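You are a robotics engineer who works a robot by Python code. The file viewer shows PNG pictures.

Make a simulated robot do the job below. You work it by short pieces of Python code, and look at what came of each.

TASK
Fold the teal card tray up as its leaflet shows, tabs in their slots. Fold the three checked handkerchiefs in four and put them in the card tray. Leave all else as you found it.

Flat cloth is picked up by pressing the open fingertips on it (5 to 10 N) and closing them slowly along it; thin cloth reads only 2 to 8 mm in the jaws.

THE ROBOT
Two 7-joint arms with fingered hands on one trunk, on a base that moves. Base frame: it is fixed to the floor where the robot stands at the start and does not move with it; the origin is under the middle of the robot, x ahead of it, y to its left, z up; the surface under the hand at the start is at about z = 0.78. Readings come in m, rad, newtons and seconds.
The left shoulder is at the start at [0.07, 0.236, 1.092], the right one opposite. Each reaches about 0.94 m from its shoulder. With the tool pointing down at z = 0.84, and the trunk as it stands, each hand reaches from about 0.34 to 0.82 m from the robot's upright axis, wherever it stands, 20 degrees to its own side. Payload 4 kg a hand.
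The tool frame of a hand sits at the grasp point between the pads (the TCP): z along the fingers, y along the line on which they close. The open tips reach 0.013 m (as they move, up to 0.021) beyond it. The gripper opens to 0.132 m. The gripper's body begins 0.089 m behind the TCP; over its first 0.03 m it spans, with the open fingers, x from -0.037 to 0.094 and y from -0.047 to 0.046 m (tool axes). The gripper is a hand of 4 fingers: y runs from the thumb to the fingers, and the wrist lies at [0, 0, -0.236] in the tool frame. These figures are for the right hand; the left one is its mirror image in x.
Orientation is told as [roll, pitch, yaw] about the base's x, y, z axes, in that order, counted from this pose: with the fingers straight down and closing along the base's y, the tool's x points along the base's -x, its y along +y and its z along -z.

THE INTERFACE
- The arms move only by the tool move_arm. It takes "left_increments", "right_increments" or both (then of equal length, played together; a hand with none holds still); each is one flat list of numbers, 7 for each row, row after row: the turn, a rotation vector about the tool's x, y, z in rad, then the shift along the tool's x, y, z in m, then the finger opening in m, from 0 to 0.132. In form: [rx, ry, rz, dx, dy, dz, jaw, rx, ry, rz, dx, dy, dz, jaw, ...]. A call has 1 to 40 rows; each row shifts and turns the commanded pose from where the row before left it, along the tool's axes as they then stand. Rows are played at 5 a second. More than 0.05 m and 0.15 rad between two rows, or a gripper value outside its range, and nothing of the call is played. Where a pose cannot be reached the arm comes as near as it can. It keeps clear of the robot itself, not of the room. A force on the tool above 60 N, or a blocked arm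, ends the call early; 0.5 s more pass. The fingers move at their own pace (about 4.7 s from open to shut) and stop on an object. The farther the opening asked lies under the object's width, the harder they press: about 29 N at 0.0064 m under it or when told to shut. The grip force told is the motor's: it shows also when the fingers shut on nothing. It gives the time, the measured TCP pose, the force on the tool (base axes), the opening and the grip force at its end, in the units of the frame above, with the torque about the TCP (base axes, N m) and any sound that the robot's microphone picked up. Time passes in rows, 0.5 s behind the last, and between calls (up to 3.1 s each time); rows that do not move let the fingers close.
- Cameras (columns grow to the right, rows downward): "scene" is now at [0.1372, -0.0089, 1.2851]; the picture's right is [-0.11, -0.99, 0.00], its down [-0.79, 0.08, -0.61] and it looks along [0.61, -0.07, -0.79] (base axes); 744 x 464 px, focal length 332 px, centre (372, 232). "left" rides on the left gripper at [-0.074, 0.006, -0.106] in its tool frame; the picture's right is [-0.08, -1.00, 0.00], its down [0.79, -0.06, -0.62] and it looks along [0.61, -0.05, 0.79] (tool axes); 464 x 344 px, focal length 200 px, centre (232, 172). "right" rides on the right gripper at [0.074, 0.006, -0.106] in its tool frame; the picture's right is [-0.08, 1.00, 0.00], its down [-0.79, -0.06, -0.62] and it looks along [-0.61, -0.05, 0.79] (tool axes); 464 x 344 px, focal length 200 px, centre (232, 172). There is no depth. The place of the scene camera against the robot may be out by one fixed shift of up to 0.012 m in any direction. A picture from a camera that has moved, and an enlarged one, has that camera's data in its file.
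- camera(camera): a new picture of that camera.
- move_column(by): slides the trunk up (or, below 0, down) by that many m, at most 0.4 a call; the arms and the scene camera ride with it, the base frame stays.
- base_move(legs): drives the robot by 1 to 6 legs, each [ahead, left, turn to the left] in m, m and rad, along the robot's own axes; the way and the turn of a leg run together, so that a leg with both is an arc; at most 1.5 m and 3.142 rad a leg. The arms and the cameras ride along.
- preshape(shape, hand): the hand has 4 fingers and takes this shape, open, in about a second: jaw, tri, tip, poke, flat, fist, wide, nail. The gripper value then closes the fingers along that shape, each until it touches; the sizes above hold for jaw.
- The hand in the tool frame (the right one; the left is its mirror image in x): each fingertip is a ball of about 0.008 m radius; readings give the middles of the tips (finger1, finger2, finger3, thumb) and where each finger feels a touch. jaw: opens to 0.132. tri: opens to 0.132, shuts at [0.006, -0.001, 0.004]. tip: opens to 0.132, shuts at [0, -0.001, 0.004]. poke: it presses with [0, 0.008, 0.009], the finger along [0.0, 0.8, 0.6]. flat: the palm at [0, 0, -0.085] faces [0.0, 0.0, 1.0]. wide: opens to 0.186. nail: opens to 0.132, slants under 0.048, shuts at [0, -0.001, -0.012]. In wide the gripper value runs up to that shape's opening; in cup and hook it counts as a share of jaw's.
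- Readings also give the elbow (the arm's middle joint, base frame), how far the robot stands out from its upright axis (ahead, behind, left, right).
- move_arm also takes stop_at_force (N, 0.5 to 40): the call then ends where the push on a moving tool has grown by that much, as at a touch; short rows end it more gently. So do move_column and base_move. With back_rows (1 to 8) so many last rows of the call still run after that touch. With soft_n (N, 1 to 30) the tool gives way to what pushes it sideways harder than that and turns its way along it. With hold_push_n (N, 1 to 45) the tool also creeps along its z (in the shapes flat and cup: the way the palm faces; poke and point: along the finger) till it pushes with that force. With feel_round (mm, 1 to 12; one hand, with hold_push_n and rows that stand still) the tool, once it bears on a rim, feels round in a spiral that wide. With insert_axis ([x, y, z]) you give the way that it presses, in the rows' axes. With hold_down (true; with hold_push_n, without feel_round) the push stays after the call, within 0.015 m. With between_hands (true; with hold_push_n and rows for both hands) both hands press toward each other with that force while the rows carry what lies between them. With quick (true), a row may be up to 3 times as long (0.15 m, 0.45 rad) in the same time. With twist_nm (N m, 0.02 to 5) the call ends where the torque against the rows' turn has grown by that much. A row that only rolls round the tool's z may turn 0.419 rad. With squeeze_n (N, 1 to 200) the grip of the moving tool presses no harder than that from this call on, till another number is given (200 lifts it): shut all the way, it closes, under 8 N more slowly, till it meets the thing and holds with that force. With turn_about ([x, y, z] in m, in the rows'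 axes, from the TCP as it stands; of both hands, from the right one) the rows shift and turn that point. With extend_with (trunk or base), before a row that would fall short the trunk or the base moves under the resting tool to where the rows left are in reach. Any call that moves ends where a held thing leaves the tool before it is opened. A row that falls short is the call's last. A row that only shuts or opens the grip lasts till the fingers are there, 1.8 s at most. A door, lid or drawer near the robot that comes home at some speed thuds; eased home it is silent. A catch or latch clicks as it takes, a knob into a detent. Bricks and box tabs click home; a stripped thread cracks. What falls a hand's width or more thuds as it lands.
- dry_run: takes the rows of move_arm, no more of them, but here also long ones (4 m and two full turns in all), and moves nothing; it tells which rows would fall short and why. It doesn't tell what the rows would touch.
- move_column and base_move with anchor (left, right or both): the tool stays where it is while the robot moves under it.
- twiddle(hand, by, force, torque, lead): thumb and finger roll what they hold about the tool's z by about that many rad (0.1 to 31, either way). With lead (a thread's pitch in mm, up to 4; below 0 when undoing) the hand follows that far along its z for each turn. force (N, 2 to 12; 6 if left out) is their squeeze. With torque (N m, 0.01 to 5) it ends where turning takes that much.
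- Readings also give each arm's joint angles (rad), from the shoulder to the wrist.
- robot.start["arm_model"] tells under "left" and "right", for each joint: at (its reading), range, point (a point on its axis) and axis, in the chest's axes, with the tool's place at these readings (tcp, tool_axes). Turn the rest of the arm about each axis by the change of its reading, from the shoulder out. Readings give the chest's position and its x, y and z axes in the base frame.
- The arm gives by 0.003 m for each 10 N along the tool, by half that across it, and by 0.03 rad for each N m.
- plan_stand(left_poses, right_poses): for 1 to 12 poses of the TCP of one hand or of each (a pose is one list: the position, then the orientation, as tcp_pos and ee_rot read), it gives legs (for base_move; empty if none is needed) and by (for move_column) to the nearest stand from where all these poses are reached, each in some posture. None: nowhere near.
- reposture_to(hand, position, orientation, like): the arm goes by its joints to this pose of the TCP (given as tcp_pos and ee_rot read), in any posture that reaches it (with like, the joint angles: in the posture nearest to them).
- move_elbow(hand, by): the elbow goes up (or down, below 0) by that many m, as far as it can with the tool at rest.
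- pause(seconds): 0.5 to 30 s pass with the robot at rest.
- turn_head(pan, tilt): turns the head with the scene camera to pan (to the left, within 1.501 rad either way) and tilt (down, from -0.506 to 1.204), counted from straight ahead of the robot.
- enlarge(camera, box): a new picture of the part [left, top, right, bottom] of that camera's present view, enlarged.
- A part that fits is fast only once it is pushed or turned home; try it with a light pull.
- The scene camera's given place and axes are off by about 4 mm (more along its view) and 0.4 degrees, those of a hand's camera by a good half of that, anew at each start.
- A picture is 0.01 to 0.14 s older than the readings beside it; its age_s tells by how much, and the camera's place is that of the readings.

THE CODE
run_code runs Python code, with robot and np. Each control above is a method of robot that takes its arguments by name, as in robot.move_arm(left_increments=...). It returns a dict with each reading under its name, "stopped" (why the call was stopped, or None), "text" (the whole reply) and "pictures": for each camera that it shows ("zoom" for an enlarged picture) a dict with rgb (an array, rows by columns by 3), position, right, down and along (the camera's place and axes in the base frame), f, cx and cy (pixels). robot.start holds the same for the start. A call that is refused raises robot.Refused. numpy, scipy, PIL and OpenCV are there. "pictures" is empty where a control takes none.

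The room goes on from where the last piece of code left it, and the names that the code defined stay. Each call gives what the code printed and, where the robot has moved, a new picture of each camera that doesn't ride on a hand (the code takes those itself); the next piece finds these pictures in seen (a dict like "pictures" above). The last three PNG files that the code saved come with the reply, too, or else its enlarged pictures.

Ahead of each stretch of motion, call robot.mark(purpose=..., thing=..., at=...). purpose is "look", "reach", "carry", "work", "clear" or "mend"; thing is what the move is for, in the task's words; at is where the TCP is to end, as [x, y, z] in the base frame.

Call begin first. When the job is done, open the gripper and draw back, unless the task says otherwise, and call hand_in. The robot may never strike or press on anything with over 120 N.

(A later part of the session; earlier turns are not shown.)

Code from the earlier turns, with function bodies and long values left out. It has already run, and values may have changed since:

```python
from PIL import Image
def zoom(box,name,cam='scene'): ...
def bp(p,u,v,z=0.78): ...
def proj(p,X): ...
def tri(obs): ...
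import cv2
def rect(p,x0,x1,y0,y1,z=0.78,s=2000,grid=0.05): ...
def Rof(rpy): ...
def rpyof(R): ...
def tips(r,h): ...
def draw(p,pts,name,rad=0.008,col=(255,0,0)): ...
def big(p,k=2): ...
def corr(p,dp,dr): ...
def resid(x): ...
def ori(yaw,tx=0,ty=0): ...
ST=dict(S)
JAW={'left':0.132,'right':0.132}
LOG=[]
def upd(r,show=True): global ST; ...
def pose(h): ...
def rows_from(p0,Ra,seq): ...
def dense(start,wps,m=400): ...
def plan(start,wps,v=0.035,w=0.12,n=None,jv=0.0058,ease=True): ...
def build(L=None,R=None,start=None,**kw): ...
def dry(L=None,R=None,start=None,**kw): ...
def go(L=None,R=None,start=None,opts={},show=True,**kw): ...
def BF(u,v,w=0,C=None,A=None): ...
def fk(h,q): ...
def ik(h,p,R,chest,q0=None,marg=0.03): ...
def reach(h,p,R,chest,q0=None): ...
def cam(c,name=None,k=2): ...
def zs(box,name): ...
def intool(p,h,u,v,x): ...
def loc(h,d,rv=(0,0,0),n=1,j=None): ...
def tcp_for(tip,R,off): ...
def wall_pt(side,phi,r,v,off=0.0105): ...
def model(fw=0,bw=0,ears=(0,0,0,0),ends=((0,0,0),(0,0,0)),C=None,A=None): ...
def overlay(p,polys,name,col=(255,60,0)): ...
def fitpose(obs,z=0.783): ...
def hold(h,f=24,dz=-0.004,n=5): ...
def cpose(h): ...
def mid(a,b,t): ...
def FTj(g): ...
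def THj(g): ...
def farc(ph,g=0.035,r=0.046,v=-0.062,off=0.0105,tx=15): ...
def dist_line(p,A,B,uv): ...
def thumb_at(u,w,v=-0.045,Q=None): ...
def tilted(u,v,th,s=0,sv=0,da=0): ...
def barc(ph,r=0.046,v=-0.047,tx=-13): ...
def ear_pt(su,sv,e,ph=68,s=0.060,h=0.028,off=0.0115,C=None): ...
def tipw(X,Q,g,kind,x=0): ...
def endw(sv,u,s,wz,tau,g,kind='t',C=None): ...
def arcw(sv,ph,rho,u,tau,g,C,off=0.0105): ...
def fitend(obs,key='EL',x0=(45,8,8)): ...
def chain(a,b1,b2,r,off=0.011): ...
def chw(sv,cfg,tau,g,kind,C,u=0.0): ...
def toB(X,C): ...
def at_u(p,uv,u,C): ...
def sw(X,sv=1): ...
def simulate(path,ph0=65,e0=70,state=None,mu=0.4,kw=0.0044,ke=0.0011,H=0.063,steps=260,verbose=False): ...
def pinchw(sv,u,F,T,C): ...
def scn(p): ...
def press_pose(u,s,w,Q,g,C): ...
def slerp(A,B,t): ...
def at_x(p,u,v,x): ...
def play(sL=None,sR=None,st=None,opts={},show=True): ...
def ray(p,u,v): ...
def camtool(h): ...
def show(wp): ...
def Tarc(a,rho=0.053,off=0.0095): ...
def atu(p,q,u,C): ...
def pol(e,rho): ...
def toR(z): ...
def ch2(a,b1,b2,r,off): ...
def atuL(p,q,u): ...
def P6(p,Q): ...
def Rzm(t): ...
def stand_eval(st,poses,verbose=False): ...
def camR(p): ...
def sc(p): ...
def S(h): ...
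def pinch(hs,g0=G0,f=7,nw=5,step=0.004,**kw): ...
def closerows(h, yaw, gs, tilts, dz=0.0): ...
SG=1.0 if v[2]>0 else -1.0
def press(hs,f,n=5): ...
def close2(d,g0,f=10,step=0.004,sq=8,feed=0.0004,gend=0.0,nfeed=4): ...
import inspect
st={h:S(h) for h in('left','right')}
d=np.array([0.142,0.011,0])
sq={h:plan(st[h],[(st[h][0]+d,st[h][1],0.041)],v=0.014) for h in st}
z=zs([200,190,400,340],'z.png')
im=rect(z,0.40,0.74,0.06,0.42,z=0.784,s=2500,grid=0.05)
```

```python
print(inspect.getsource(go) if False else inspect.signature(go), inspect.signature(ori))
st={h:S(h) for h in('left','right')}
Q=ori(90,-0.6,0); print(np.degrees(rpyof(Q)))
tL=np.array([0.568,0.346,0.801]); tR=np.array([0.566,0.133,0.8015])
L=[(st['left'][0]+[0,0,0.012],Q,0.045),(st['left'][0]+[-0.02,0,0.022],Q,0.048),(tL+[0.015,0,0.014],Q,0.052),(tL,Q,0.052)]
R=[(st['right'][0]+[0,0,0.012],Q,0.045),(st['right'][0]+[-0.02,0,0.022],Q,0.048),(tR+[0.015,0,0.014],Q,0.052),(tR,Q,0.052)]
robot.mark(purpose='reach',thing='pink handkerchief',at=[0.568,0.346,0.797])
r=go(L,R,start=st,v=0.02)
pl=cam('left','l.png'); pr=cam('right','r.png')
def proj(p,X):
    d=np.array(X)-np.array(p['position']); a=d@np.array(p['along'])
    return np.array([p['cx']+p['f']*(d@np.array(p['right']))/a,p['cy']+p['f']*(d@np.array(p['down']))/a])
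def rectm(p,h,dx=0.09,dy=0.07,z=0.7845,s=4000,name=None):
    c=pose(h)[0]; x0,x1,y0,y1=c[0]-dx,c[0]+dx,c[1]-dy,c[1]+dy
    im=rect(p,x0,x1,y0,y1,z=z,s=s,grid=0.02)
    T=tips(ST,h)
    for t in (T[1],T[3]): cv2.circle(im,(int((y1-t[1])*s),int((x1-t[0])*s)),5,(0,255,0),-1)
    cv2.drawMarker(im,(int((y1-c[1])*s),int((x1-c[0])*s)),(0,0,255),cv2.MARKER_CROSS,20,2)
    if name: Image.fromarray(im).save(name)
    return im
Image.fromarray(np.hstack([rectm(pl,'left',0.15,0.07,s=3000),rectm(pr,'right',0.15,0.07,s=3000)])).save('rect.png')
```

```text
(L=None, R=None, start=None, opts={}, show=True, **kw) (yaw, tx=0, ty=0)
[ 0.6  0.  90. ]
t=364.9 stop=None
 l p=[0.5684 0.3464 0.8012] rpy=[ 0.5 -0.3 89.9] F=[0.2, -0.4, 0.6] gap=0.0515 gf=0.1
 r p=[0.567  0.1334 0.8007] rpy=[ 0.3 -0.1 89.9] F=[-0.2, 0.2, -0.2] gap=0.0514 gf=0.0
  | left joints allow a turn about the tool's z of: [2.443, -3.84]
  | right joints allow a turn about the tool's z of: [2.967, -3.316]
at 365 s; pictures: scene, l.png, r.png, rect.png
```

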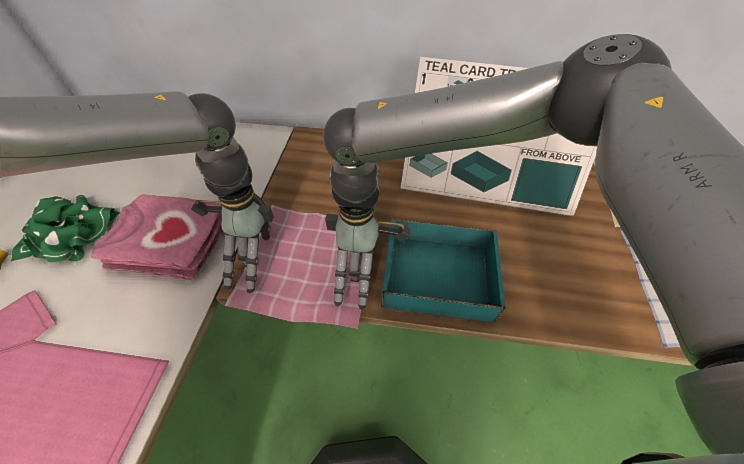

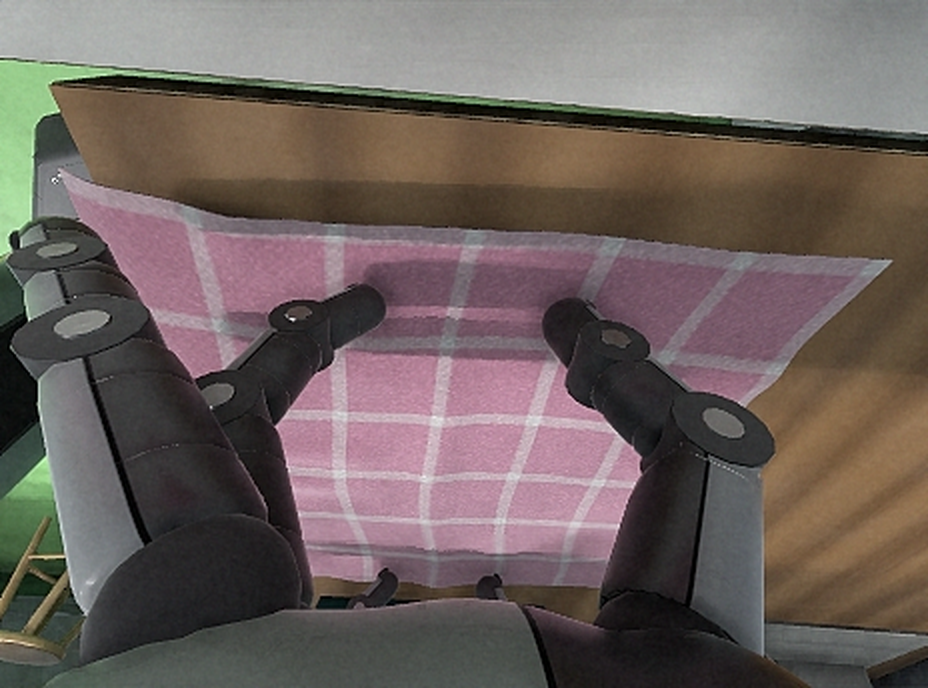

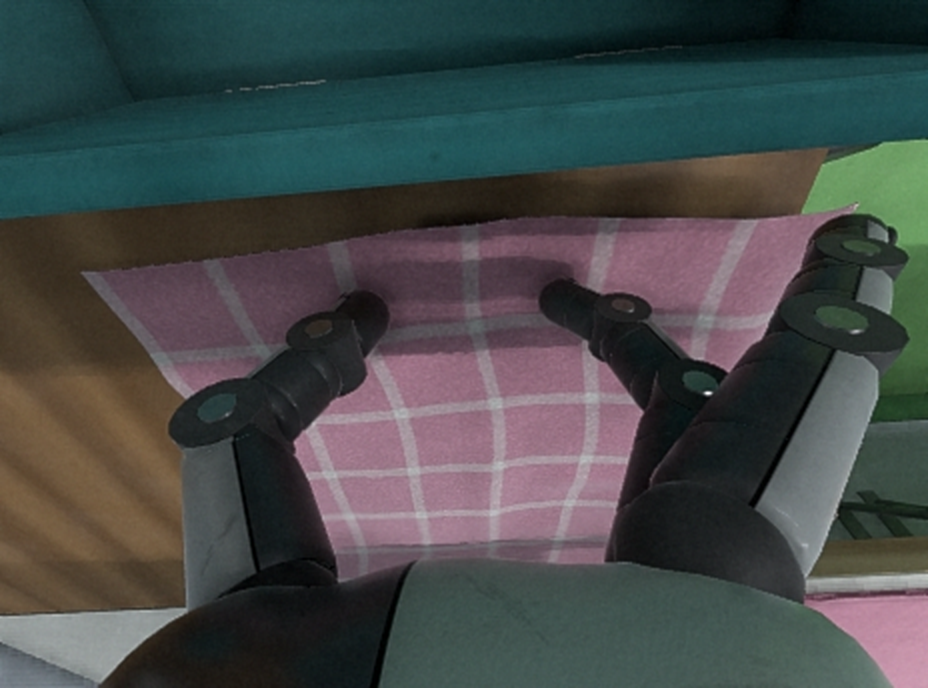

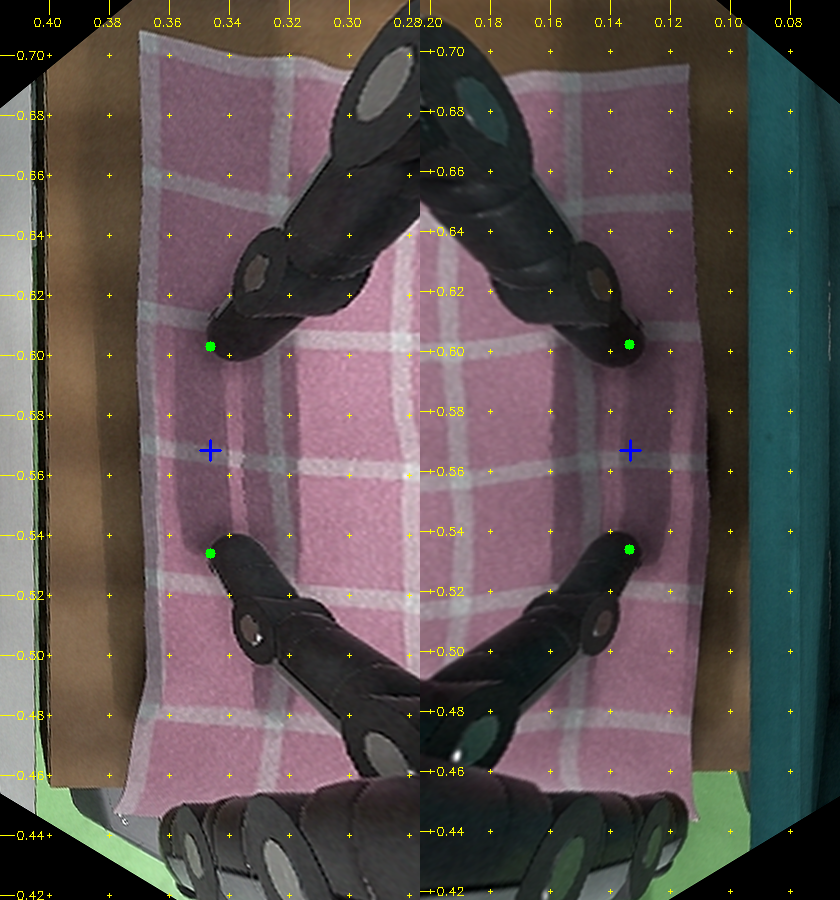

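```python
robot.mark(purpose='work',thing='pink handkerchief',at=[0.568,0.346,0.796])
kw={h+'_increments':loc(h,[0.001 if h=='left' else 0,0,-0.0045],n=2)+loc(h,[0,0,0],n=2) for h in('left','right')}
r=upd(robot.move_arm(**kw,hold_push_n=9))
for h in('left','right'): print(h,ST[h+'_torque'],ST[h+'_fingertips'],ST.get(h+'_touch'))
print(SG)
```

```text
t=366.1 stop=None
 l p=[0.5696 0.3464 0.7958] rpy=[ 0.2 -0.3 89.9] F=[-1.1, -0.2, 11.4] gap=0.0524 gf=0.0
 r p=[0.5671 0.133  0.7969] rpy=[ 0.  -0.2 89.9] F=[-0.9, -2.5, 11.8] gap=0.0515 gf=0.0
  | left joints allow a turn about the tool's z of: [2.443, -3.84]
  | right joints allow a turn about the tool's z of: [2.967, -3.316]
left [0.05, -0.07, -0.02] [[-0.0233, 0.1028, -0.0121], [0.0, 0.0352, 0.0049], [0.0228, 0.1029, -0.0117], [0.0001, -0.0346, 0.0031]] [None, None, None, [0.0031, -0.0251, 0.0141]]
right [-0.05, -0.15, -0.02] [[0.0226, 0.1025, -0.012], [0.0001, 0.0343, 0.0053], [-0.0231, 0.1032, -0.0118], [-0.0003, -0.0352, 0.0038]] [None, None, None, [-0.0013, -0.0143, 0.013]]
-1.0
at 366 s; pictures: scene
```

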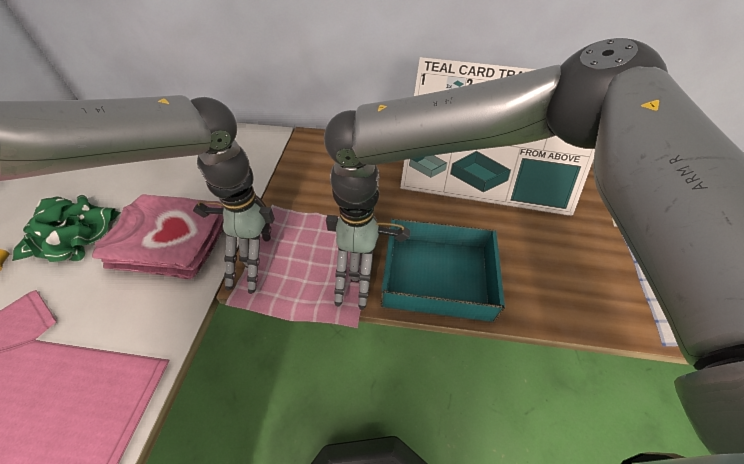

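```python
r=close2({'left':-0.3,'right':-0.3},0.052,f=10,step=0.004,sq=8,feed=0.0003,gend=0.028)
pl=cam('left','l.png'); pr=cam('right','r.png')
```

```text
t=367.8 stop=stopped in row 5 (right hand): the held thing left the tool; the commanded pose is now the measured one
 l p=[0.5726 0.3467 0.7951] rpy=[-0.5 -0.3 89.9] F=[0.3, -0.6, 1.5] gap=0.0287 gf=4.7
 r p=[0.5693 0.1347 0.7973] rpy=[-0.7 -0.4 89.8] F=[0.3, -0.2, 3.8] gap=0.0390 gf=0.0
  | left joints allow a turn about the tool's z of: [2.443, -3.84]
  | right joints allow a turn about the tool's z of: [2.967, -3.316]
  | stopped in row 5 (right hand): the held thing left the tool; the commanded pose is now the measured one
left [0.11, -0.02, -0.01] [-0.0001, 0.0166, 0.0032] [-0.0001, -0.0215, 0.0018]
right [-0.01, 0.04, 0.0] [-0.0001, 0.0271, 0.0056] [0.0, -0.0304, 0.0036]
at 368 s; pictures: scene, l.png, r.png
```

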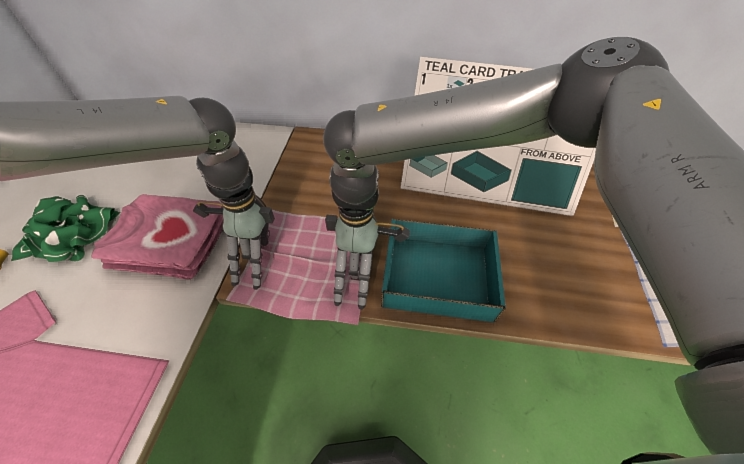

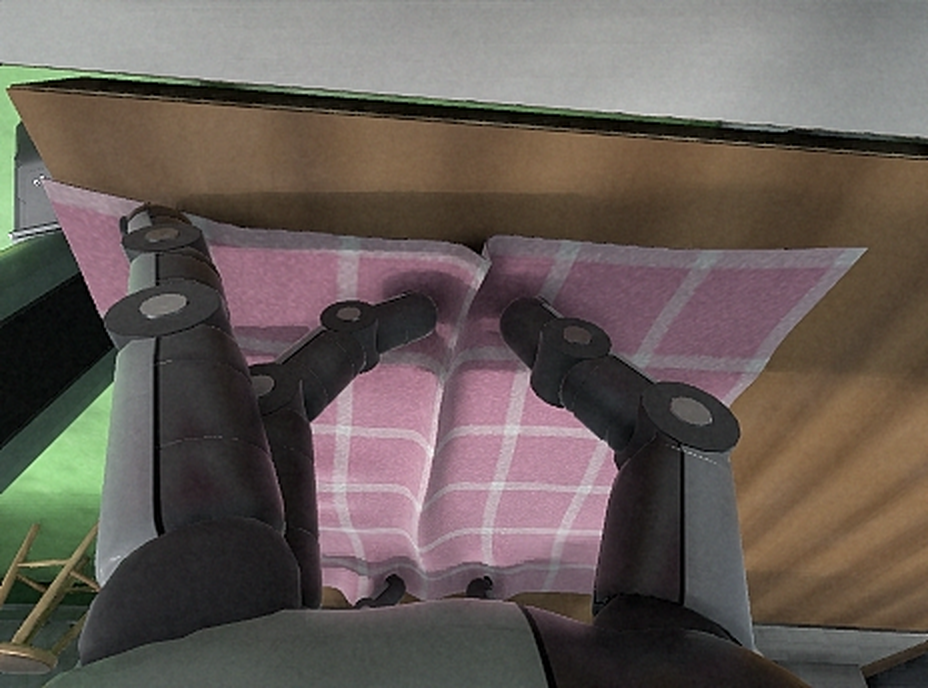

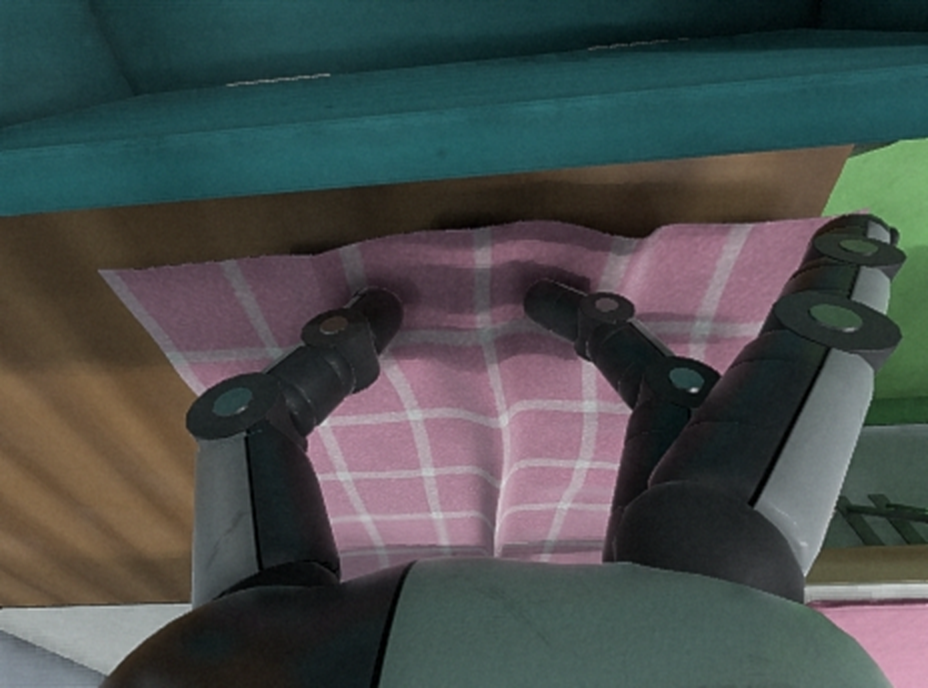

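```python
print(r['text'])
zl=zoom([132,70,332,220],'l.png','left'); zr=zoom([132,70,332,220],'r.png','right')
z=zs([200,190,400,340],'z.png')
```

```text
time: 367.8
left_tcp_pos: [0.5726, 0.3467, 0.7951]
left_ee_rot: [-0.009, -0.005, 1.569]
left_force: [0.3, -0.6, 1.5]
left_torque: [0.11, -0.02, -0.01]
left_finger_gap: 0.0287
left_finger_force: 4.7
left_shape: tip
left_fingertips: [[-0.0223, 0.0861, 0.001], [-0.0001, 0.0166, 0.0032], [0.0233, 0.0869, 0.0001], [-0.0001, -0.0215, 0.0018]]
left_joint angles: [1.684, 0.45, -2.039, 1.468, -1.159, 0.131, -0.81]
left_elbow: [0.3399, 0.4798, 1.2169]
right_tcp_pos: [0.5693, 0.1347, 0.7973]
right_ee_rot: [-0.012, -0.007, 1.567]
right_force: [0.3, -0.2, 3.8]
right_torque: [-0.01, 0.04, 0.0]
right_finger_gap: 0.039
right_finger_force: 0.0
right_shape: tip
right_fingertips: [[0.0226, 0.1025, -0.012], [-0.0001, 0.0271, 0.0056], [-0.023, 0.0995, -0.0094], [0.0, -0.0304, 0.0036]]
right_joint angles: [1.665, 0.201, -1.97, 1.555, -1.183, 0.082, 0.049]
right_elbow: [0.5249, -0.1308, 1.2139]
left joints allow a turn about the tool's z of: [2.443, -3.84]
right joints allow a turn about the tool's z of: [2.967, -3.316]
trunk travel left (down, up): [-0.674, 0.266]
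robot x, y, heading: [0.0513, 0.029, 0.258]
stands out: [0.65, 0.29, 0.45, 0.35]
chest position: [0.0567, 0.0308, 1.1938]
chest axes: [[0.9663, 0.2575, -0.0041], [-0.2575, 0.9663, -0.0005], [0.0038, 0.0016, 1.0]]
head pan, tilt: [-0.106, 0.908]
stopped in row 5 (right hand): the held thing left the tool; the commanded pose is now the measured one
at 368 s; pictures: l.png, r.png, z.png
```

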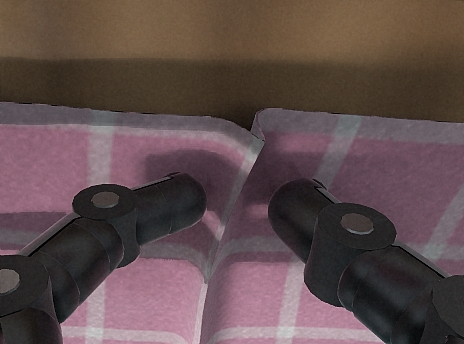

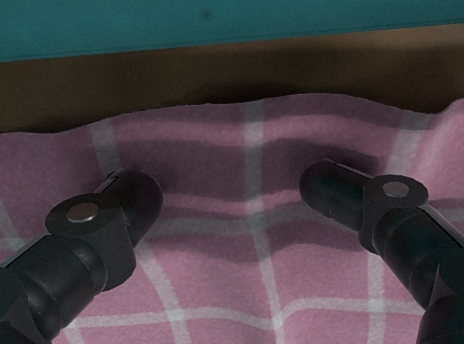

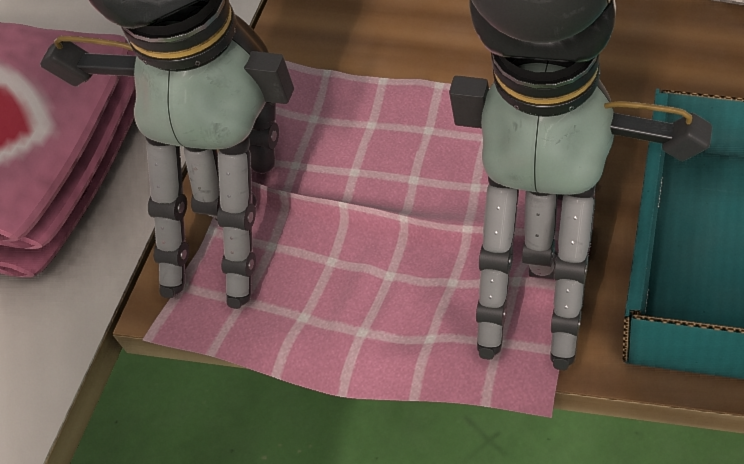

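```python
gsR=[0.039,0.039,0.039,0.035,0.031,0.027,0.023,0.019,0.015,0.011,0.007,0.003,0.0,0.0]
gsL=[0.024,0.024,0.024,0.021,0.018,0.015,0.012,0.009,0.006,0.003,0.0,0.0,0.0,0.0]
def rowsj(gs,dt,feed=0.0003,nf=4):
    rows=[]
    for i,g_ in enumerate(gs):
        rows+=[float(np.radians(dt/2))*SG if i<2 else 0.0,0,0,0,0,feed if i<nf else 0.0,float(g_)]
    return rows
r=upd(robot.move_arm(left_increments=rowsj(gsL,1.0,0.0),right_increments=rowsj(gsR,1.0,0.0004),hold_push_n=8,squeeze_n=8))
JAW['left']=JAW['right']=0.0
for h in('left','right'): print(h,ST[h+'_torque'],ST[h+'_fingertips'])
zl=zoom([132,70,332,220],'l.png','left'); zr=zoom([132,70,332,220],'r.png','right')
z=zs([200,190,400,340],'z.png')
```

```text
t=369.6 stop=stopped in row 4 (right hand): the held thing left the tool; the commanded pose is now the measured one
 l p=[0.5731 0.3471 0.7954] rpy=[ 0.4 -0.1 90.1] F=[0.0, -0.8, 0.6] gap=0.0155 gf=8.3
 r p=[0.5707 0.1355 0.7974] rpy=[-0.5 -0.5 89.6] F=[-1.2, 0.1, 5.3] gap=0.0344 gf=0.0
  | left joints allow a turn about the tool's z of: [2.443, -3.84]
  | right joints allow a turn about the tool's z of: [2.967, -3.316]
  | stopped in row 4 (right hand): the held thing left the tool; the commanded pose is now the measured one
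left [0.13, 0.03, -0.01] [[-0.0225, 0.0919, -0.0037], [0.0001, 0.0061, 0.0013], [0.0229, 0.0901, -0.0023], [-0.0003, -0.0118, 0.0005]]
right [-0.05, -0.13, -0.01] [[0.0226, 0.1025, -0.012], [0.0001, 0.0246, 0.0044], [-0.0235, 0.1018, -0.0114], [-0.0002, -0.0274, 0.0045]]
at 370 s; pictures: scene, l.png, r.png, z.png
```

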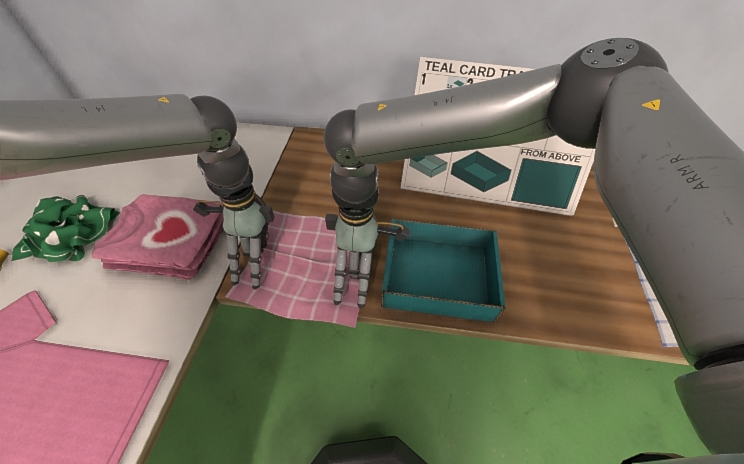

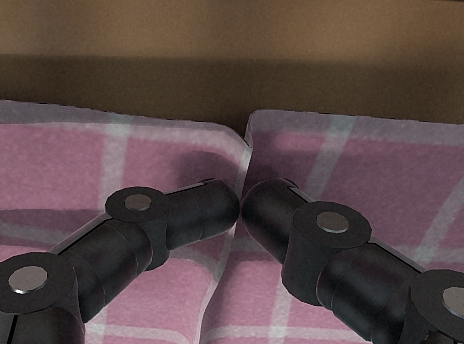

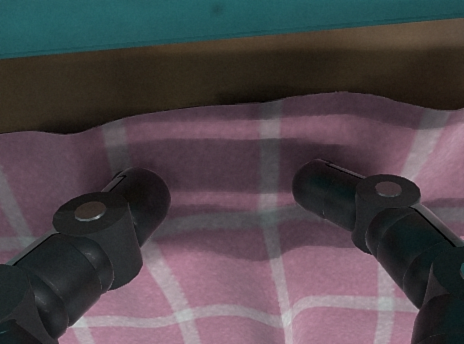

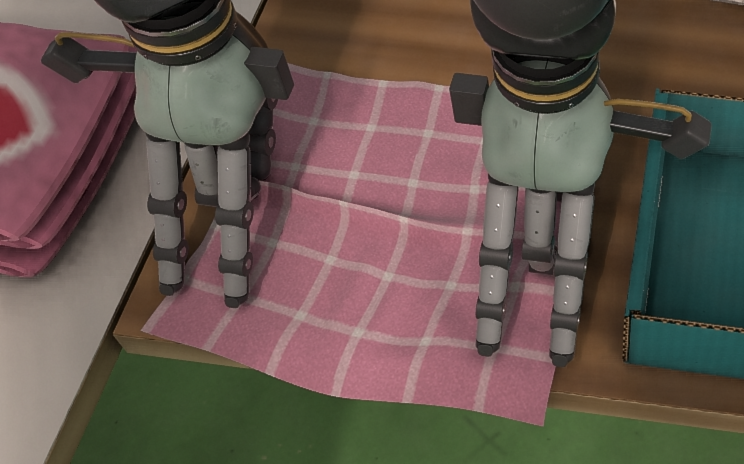

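```python
pl=cam('left','l.png'); pr=cam('right','r.png')
Image.fromarray(np.hstack([rectm(pl,'left',0.15,0.07,s=3000),rectm(pr,'right',0.15,0.07,s=3000)])).save('rect.png')
print(ST['left_finger_gap'],tips(ST,'left'),tips(ST,'right'))
for l in LOG:
    if 283<l['time']<300 or 322<l['time']<326: print(l['time'],l['right_finger_gap'],l['right_finger_force'],l['right_fingertips'],l['left_finger_gap'],l['left_finger_force'],l['left_fingertips'])
```

```text
0.0155 [[0.4812 0.3694 0.7998]
 [0.567  0.347  0.7941]
 [0.4831 0.324  0.7983]
 [0.5849 0.3474 0.7948]] [[0.4679 0.1135 0.8083]
 [0.5461 0.1356 0.7928]
 [0.469  0.1596 0.8081]
 [0.5981 0.1356 0.7931]]
284.0 0.0482 0.0 [[0.0228, 0.1024, -0.012], [-0.0003, 0.0305, 0.0053], [-0.023, 0.1019, -0.0109], [0.0008, -0.0339, 0.0039]] 0.0 8.9 [[-0.0233, 0.0013, 0.0027], [-0.0008, 0.0103, 0.0071], [0.0228, 0.0019, 0.0025], [0.0004, -0.0053, 0.0039]]
290.1 0.0091 8.1 [[0.0234, 0.0775, 0.0033], [-0.0005, 0.005, 0.0038], [-0.0233, 0.0812, 0.0026], [0.0001, -0.0126, 0.0021]] 0.0 8.6 [[-0.0233, 0.0013, 0.0027], [-0.0008, 0.0103, 0.0071], [0.0228, 0.0019, 0.0025], [0.0004, -0.0053, 0.0039]]
293.4 0.0086 8.1 [[0.0231, 0.0767, 0.0044], [-0.0005, 0.005, 0.0038], [-0.0225, 0.0776, 0.004], [-0.0001, -0.0119, 0.0023]] 0.0 8.5 [[-0.0233, 0.0013, 0.0027], [-0.0008, 0.0103, 0.0071], [0.0228, 0.0019, 0.0025], [0.0004, -0.0053, 0.0039]]
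298.6 0.0086 8.2 [[0.0232, 0.0703, 0.0068], [-0.0005, 0.005, 0.0038], [-0.023, 0.0656, 0.0065], [-0.0002, -0.0119, 0.0025]] 0.0 8.9 [[-0.0233, 0.0013, 0.0027], [-0.0008, 0.0103, 0.0071], [0.0228, 0.0019, 0.0025], [0.0004, -0.0053, 0.0039]]
299.5 0.0086 8.2 [[0.0228, 0.0765, 0.0039], [-0.0005, 0.005, 0.0038], [-0.0236, 0.0762, 0.004], [-0.0002, -0.0119, 0.0025]] 0.0 8.9 [[-0.0233, 0.0013, 0.0027], [-0.0008, 0.0103, 0.0071], [0.0228, 0.0019, 0.0025], [0.0004, -0.0053, 0.0039]]
323.4 0.0106 10.6 [[0.0233, 0.0845, 0.0017], [0.0001, 0.0037, 0.0022], [-0.0224, 0.0803, 0.0028], [-0.0003, -0.0147, 0.002]] 0.0543 0.1 [[-0.0227, 0.036, 0.0054], [0.0, 0.0366, 0.0053], [0.0228, 0.0357, 0.0061], [0.0002, -0.0375, 0.0045]]
325.4 0.0086 8.6 [[0.0235, 0.079, 0.004], [-0.0004, 0.0036, 0.003], [-0.0235, 0.0783, 0.0039], [-0.0003, -0.0147, 0.002]] 0.0543 0.0 [[-0.0227, 0.036, 0.0054], [0.0, 0.0366, 0.0053], [0.0228, 0.0357, 0.0061], [0.0002, -0.0375, 0.0045]]
at 370 s; pictures: l.png, r.png, rect.png
```

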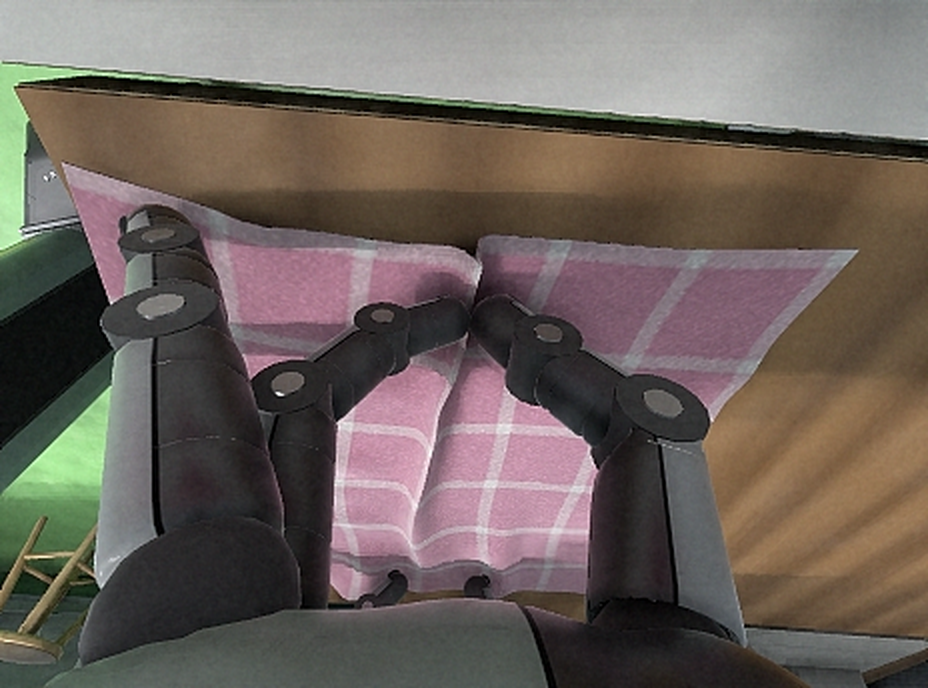

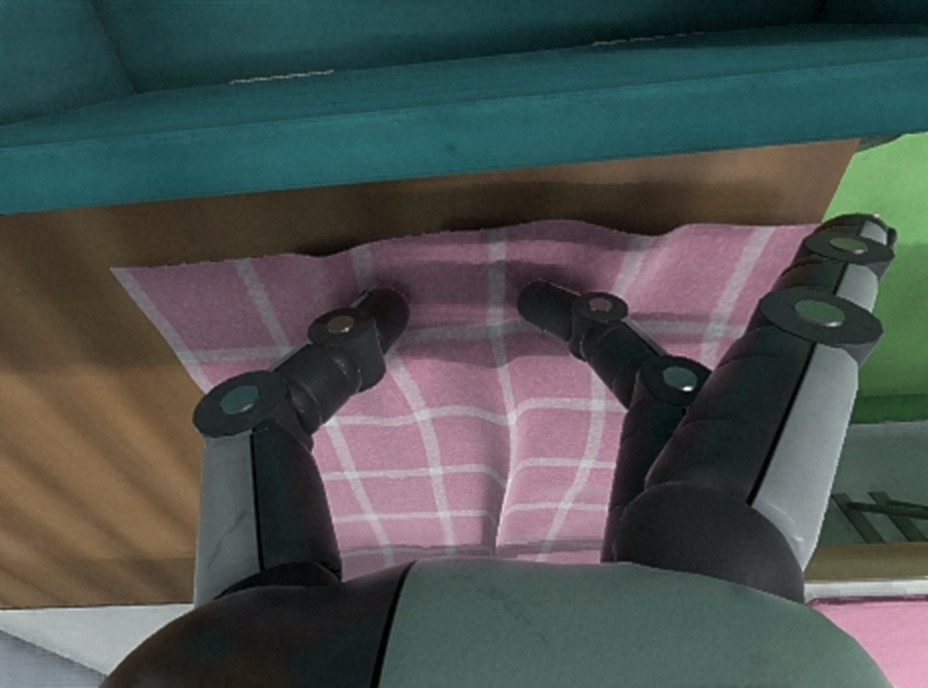

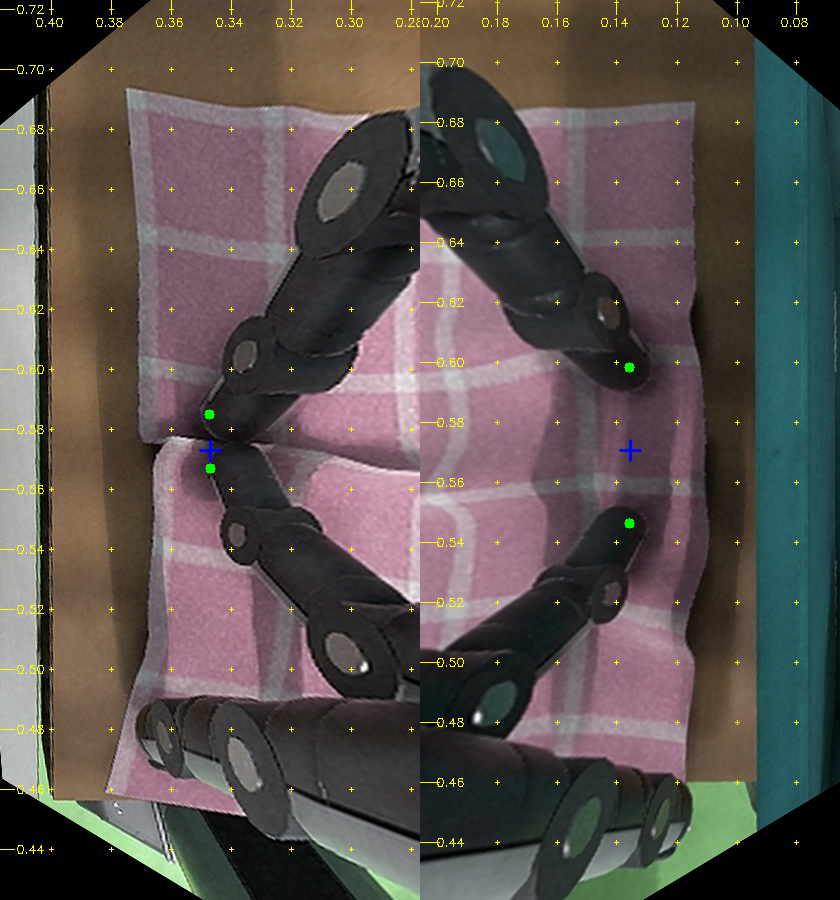

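```python
st={h:S(h) for h in('left','right')}
st['right']=(st['right'][0],st['right'][1],0.036)
robot.mark(purpose='mend',thing='pink handkerchief',at=[0.562,0.138,0.80])
Q=ori(90,-0.2,0)
R=[(st['right'][0]+[0,0,0.008],Q,0.042),(np.array([0.563,0.138,0.805]),Q,0.052),(np.array([0.562,0.138,0.802]),Q,0.056)]
L=[(st['left'][0]+[-0.002,0,0.014],st['left'][1],0.0)]
r=go(L,R,start=st,v=0.008)
pl=cam('left','l.png'); pr=cam('right','r.png')
Image.fromarray(np.hstack([rectm(pl,'left',0.15,0.07,s=3000),rectm(pr,'right',0.15,0.07,s=3000)])).save('rect.png')
print(ST['left_fingertips'])
```

```text
t=371.6 stop=None
 l p=[0.5719 0.3468 0.8095] rpy=[ 0.5 -0.1 90.1] F=[0.3, -0.5, 0.2] gap=0.0060 gf=8.1
 r p=[0.5613 0.1376 0.8028] rpy=[ 0.3  0.2 90.1] F=[0.0, 0.4, -0.1] gap=0.0554 gf=0.1
  | left joints allow a turn about the tool's z of: [2.443, -3.84]
  | right joints allow a turn about the tool's z of: [2.967, -3.316]
[[-0.0227, 0.0773, 0.004], [0.0001, 0.007, 0.0032], [0.0232, 0.0844, 0.0018], [-0.0006, -0.0099, 0.002]]
at 372 s; pictures: scene, l.png, r.png, rect.png
```

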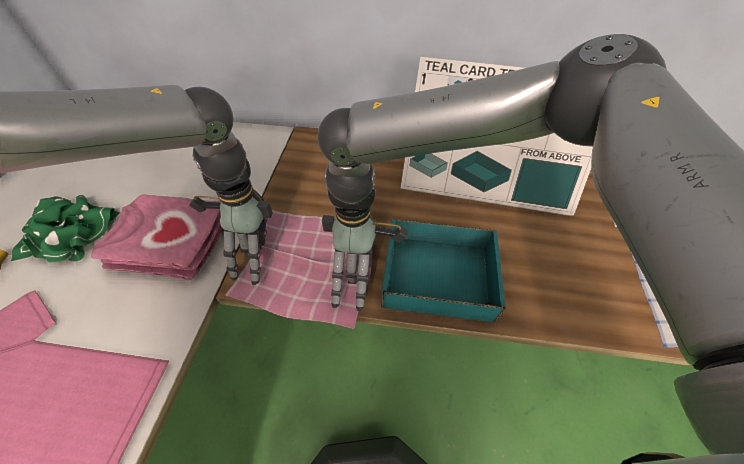

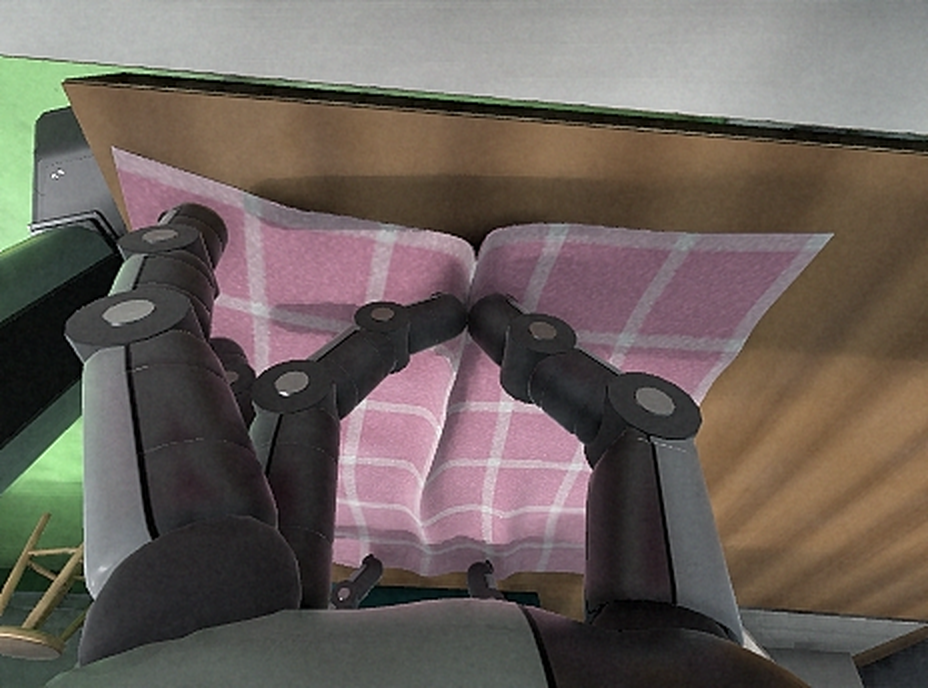

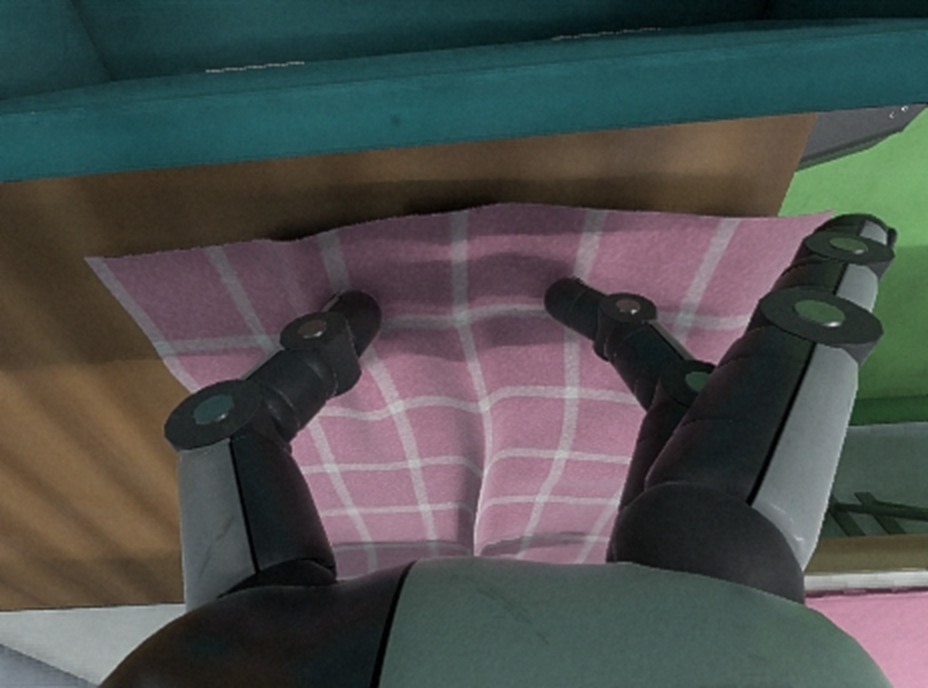

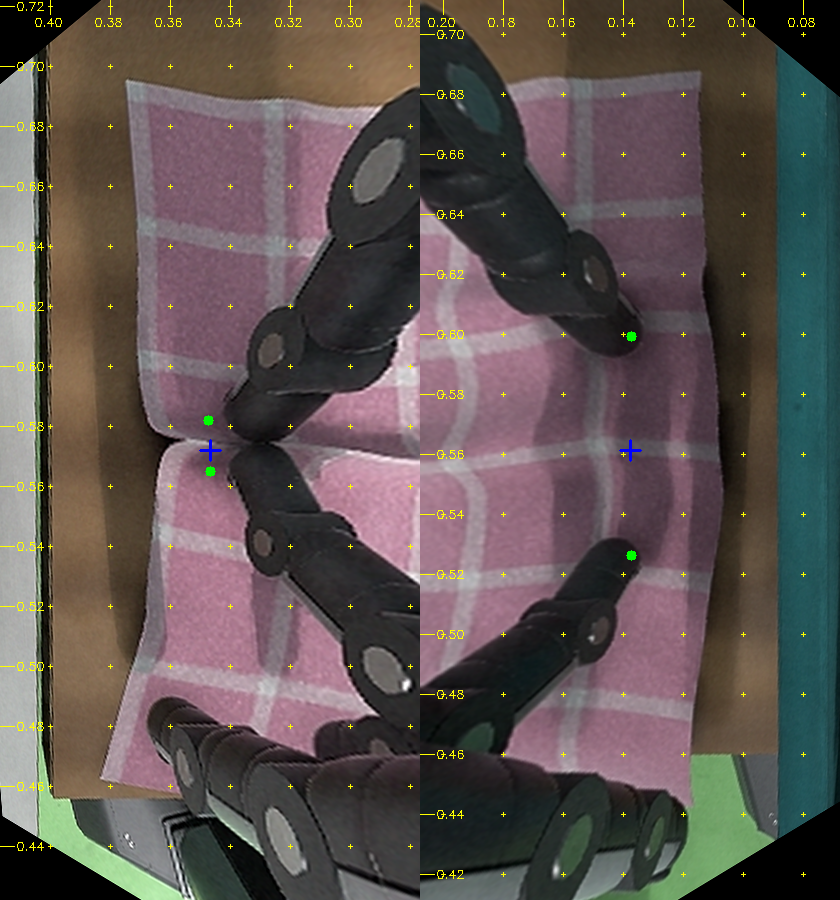

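```python
robot.mark(purpose='work',thing='pink handkerchief',at=[0.562,0.138,0.796])
def pinchrows(g0,dz,dt=0.0,nw=3,step=0.003,feed=0.00025,nend=2):
    rows=[]
    for i in range(2): rows+=[float(np.radians(dt/2))*SG,0,0,0,0,dz/2,g0]
    rows+=[0,0,0,0,0,0,g0]*nw
    gs=list(np.arange(g0-step,0.0005,-step))
    for i,g_ in enumerate(gs): rows+=[0,0,0,0,0,feed if i<10 else 0.0,float(g_)]
    rows+=[0,0,0,0,0,0,0.0]*nend
    return [float(x) for x in rows]
rows=pinchrows(0.056,0.006,dt=-0.6); print(len(rows)/7)
r=upd(robot.move_arm(right_increments=rows,hold_push_n=10,squeeze_n=8)); JAW['right']=0.0
print(ST['right_torque'],ST['right_fingertips'])
pl=cam('left','l.png'); pr=cam('right','r.png')
Image.fromarray(np.hstack([rectm(pl,'left',0.15,0.07,s=3000),rectm(pr,'right',0.15,0.07,s=3000)])).save('rect.png')
```

```text
25.0
t=378.2 stop=None
 l p=[0.5717 0.3466 0.8093] rpy=[ 0.5 -0.1 90. ] F=[0.1, -0.7, 0.5] gap=0.0060 gf=8.2
 r p=[0.5629 0.1376 0.7957] rpy=[-0.6  0.1 90.1] F=[2.7, 0.8, 9.1] gap=0.0118 gf=8.1
  | right joints allow a turn about the tool's z of: [2.967, -3.316]
[-0.08, -0.13, 0.0] [[0.0234, 0.0838, 0.0017], [-0.0004, 0.0047, 0.0022], [-0.0235, 0.0777, 0.0047], [0.0001, -0.0138, 0.0023]]
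at 378 s; pictures: scene, l.png, r.png, rect.png
```

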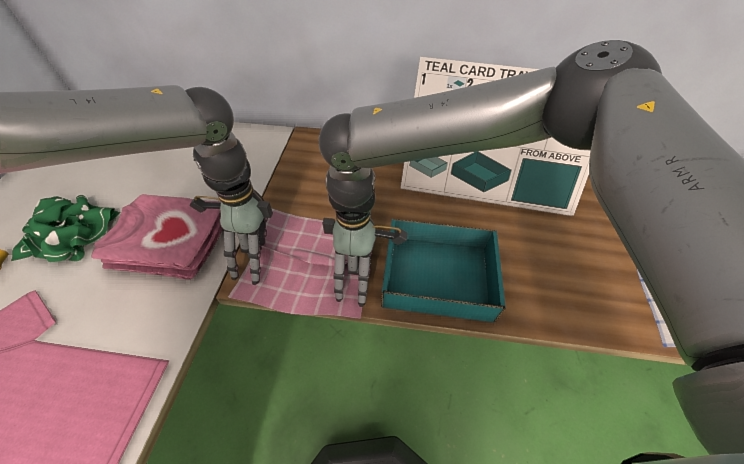

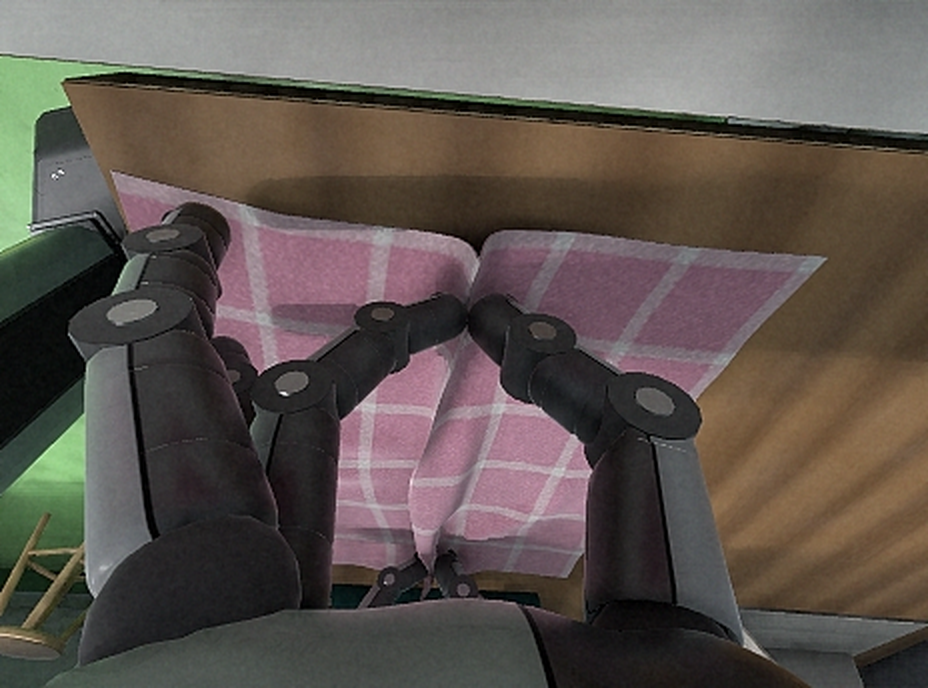

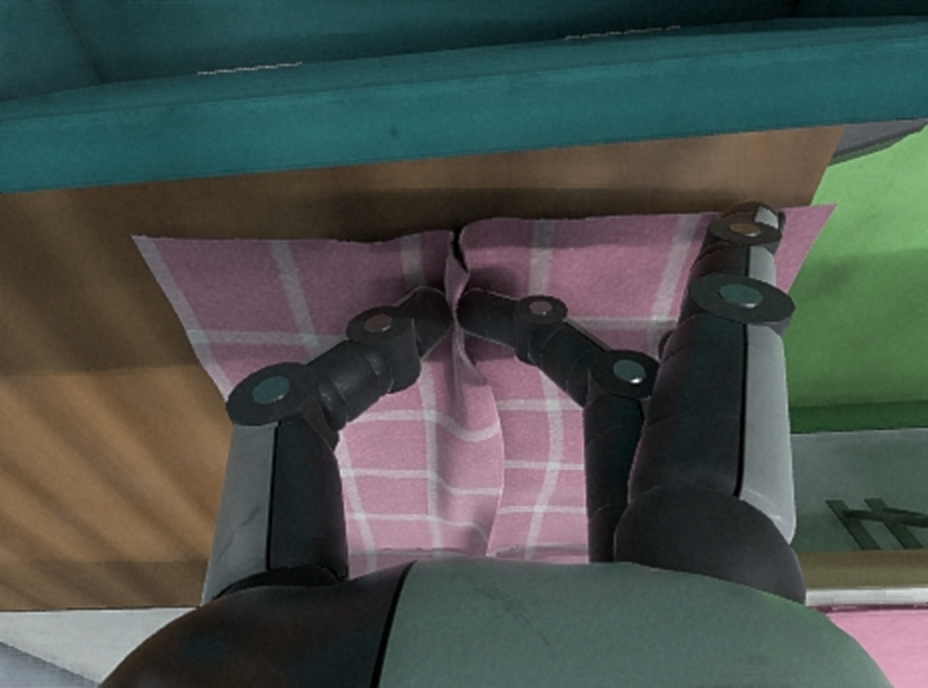

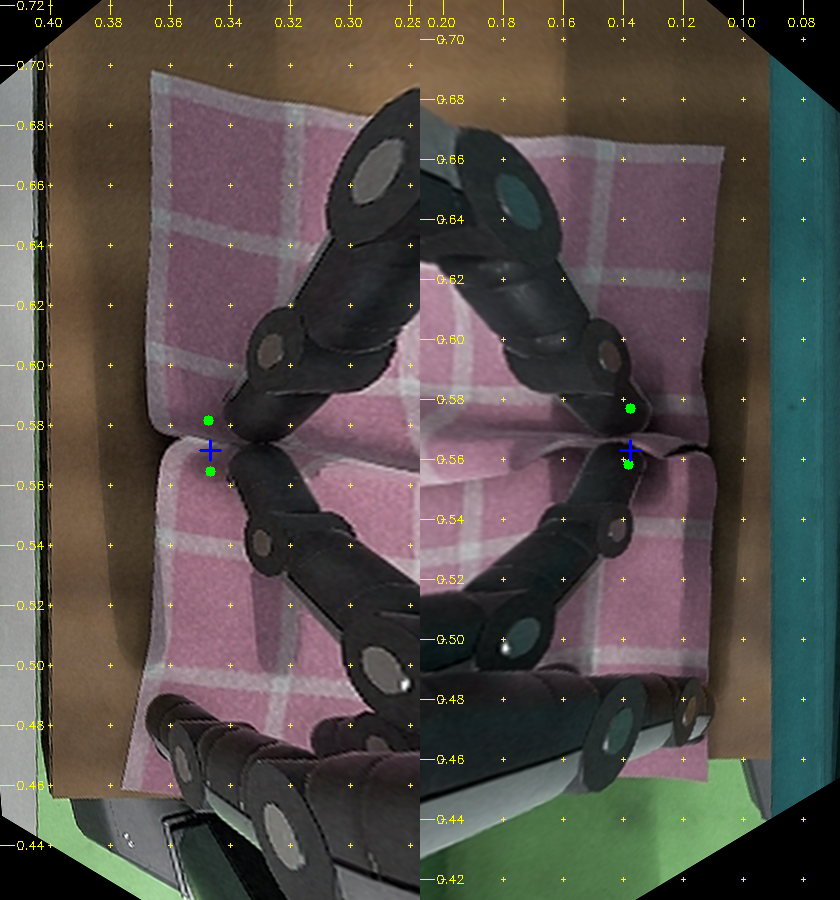

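```python
st={h:S(h) for h in('left','right')}
robot.mark(purpose='work',thing='pink handkerchief',at=[0.60,0.346,0.925])
Q=ori(90,0,0)
r=go([(np.array([0.575,0.347,0.848]),Q,0.0)],[(np.array([0.567,0.137,0.834]),Q,0.0)],start=st,v=0.012)
pl=cam('left','l.png'); pr=cam('right','r.png'); z=zs([200,170,400,320],'z.png')
```

```text
t=380.0 stop=None
 l p=[0.5746 0.3471 0.8476] rpy=[ 0.   0.  90.1] F=[0.2, -0.6, 0.3] gap=0.0060 gf=8.0
 r p=[0.5662 0.137  0.8331] rpy=[ 0.2  0.3 89.9] F=[-0.3, 0.4, -0.2] gap=0.0090 gf=8.3
  | left joints allow a turn about the tool's z of: [2.443, -3.84]
  | right joints allow a turn about the tool's z of: [2.967, -3.316]
at 380 s; pictures: scene, l.png, r.png, z.png
```

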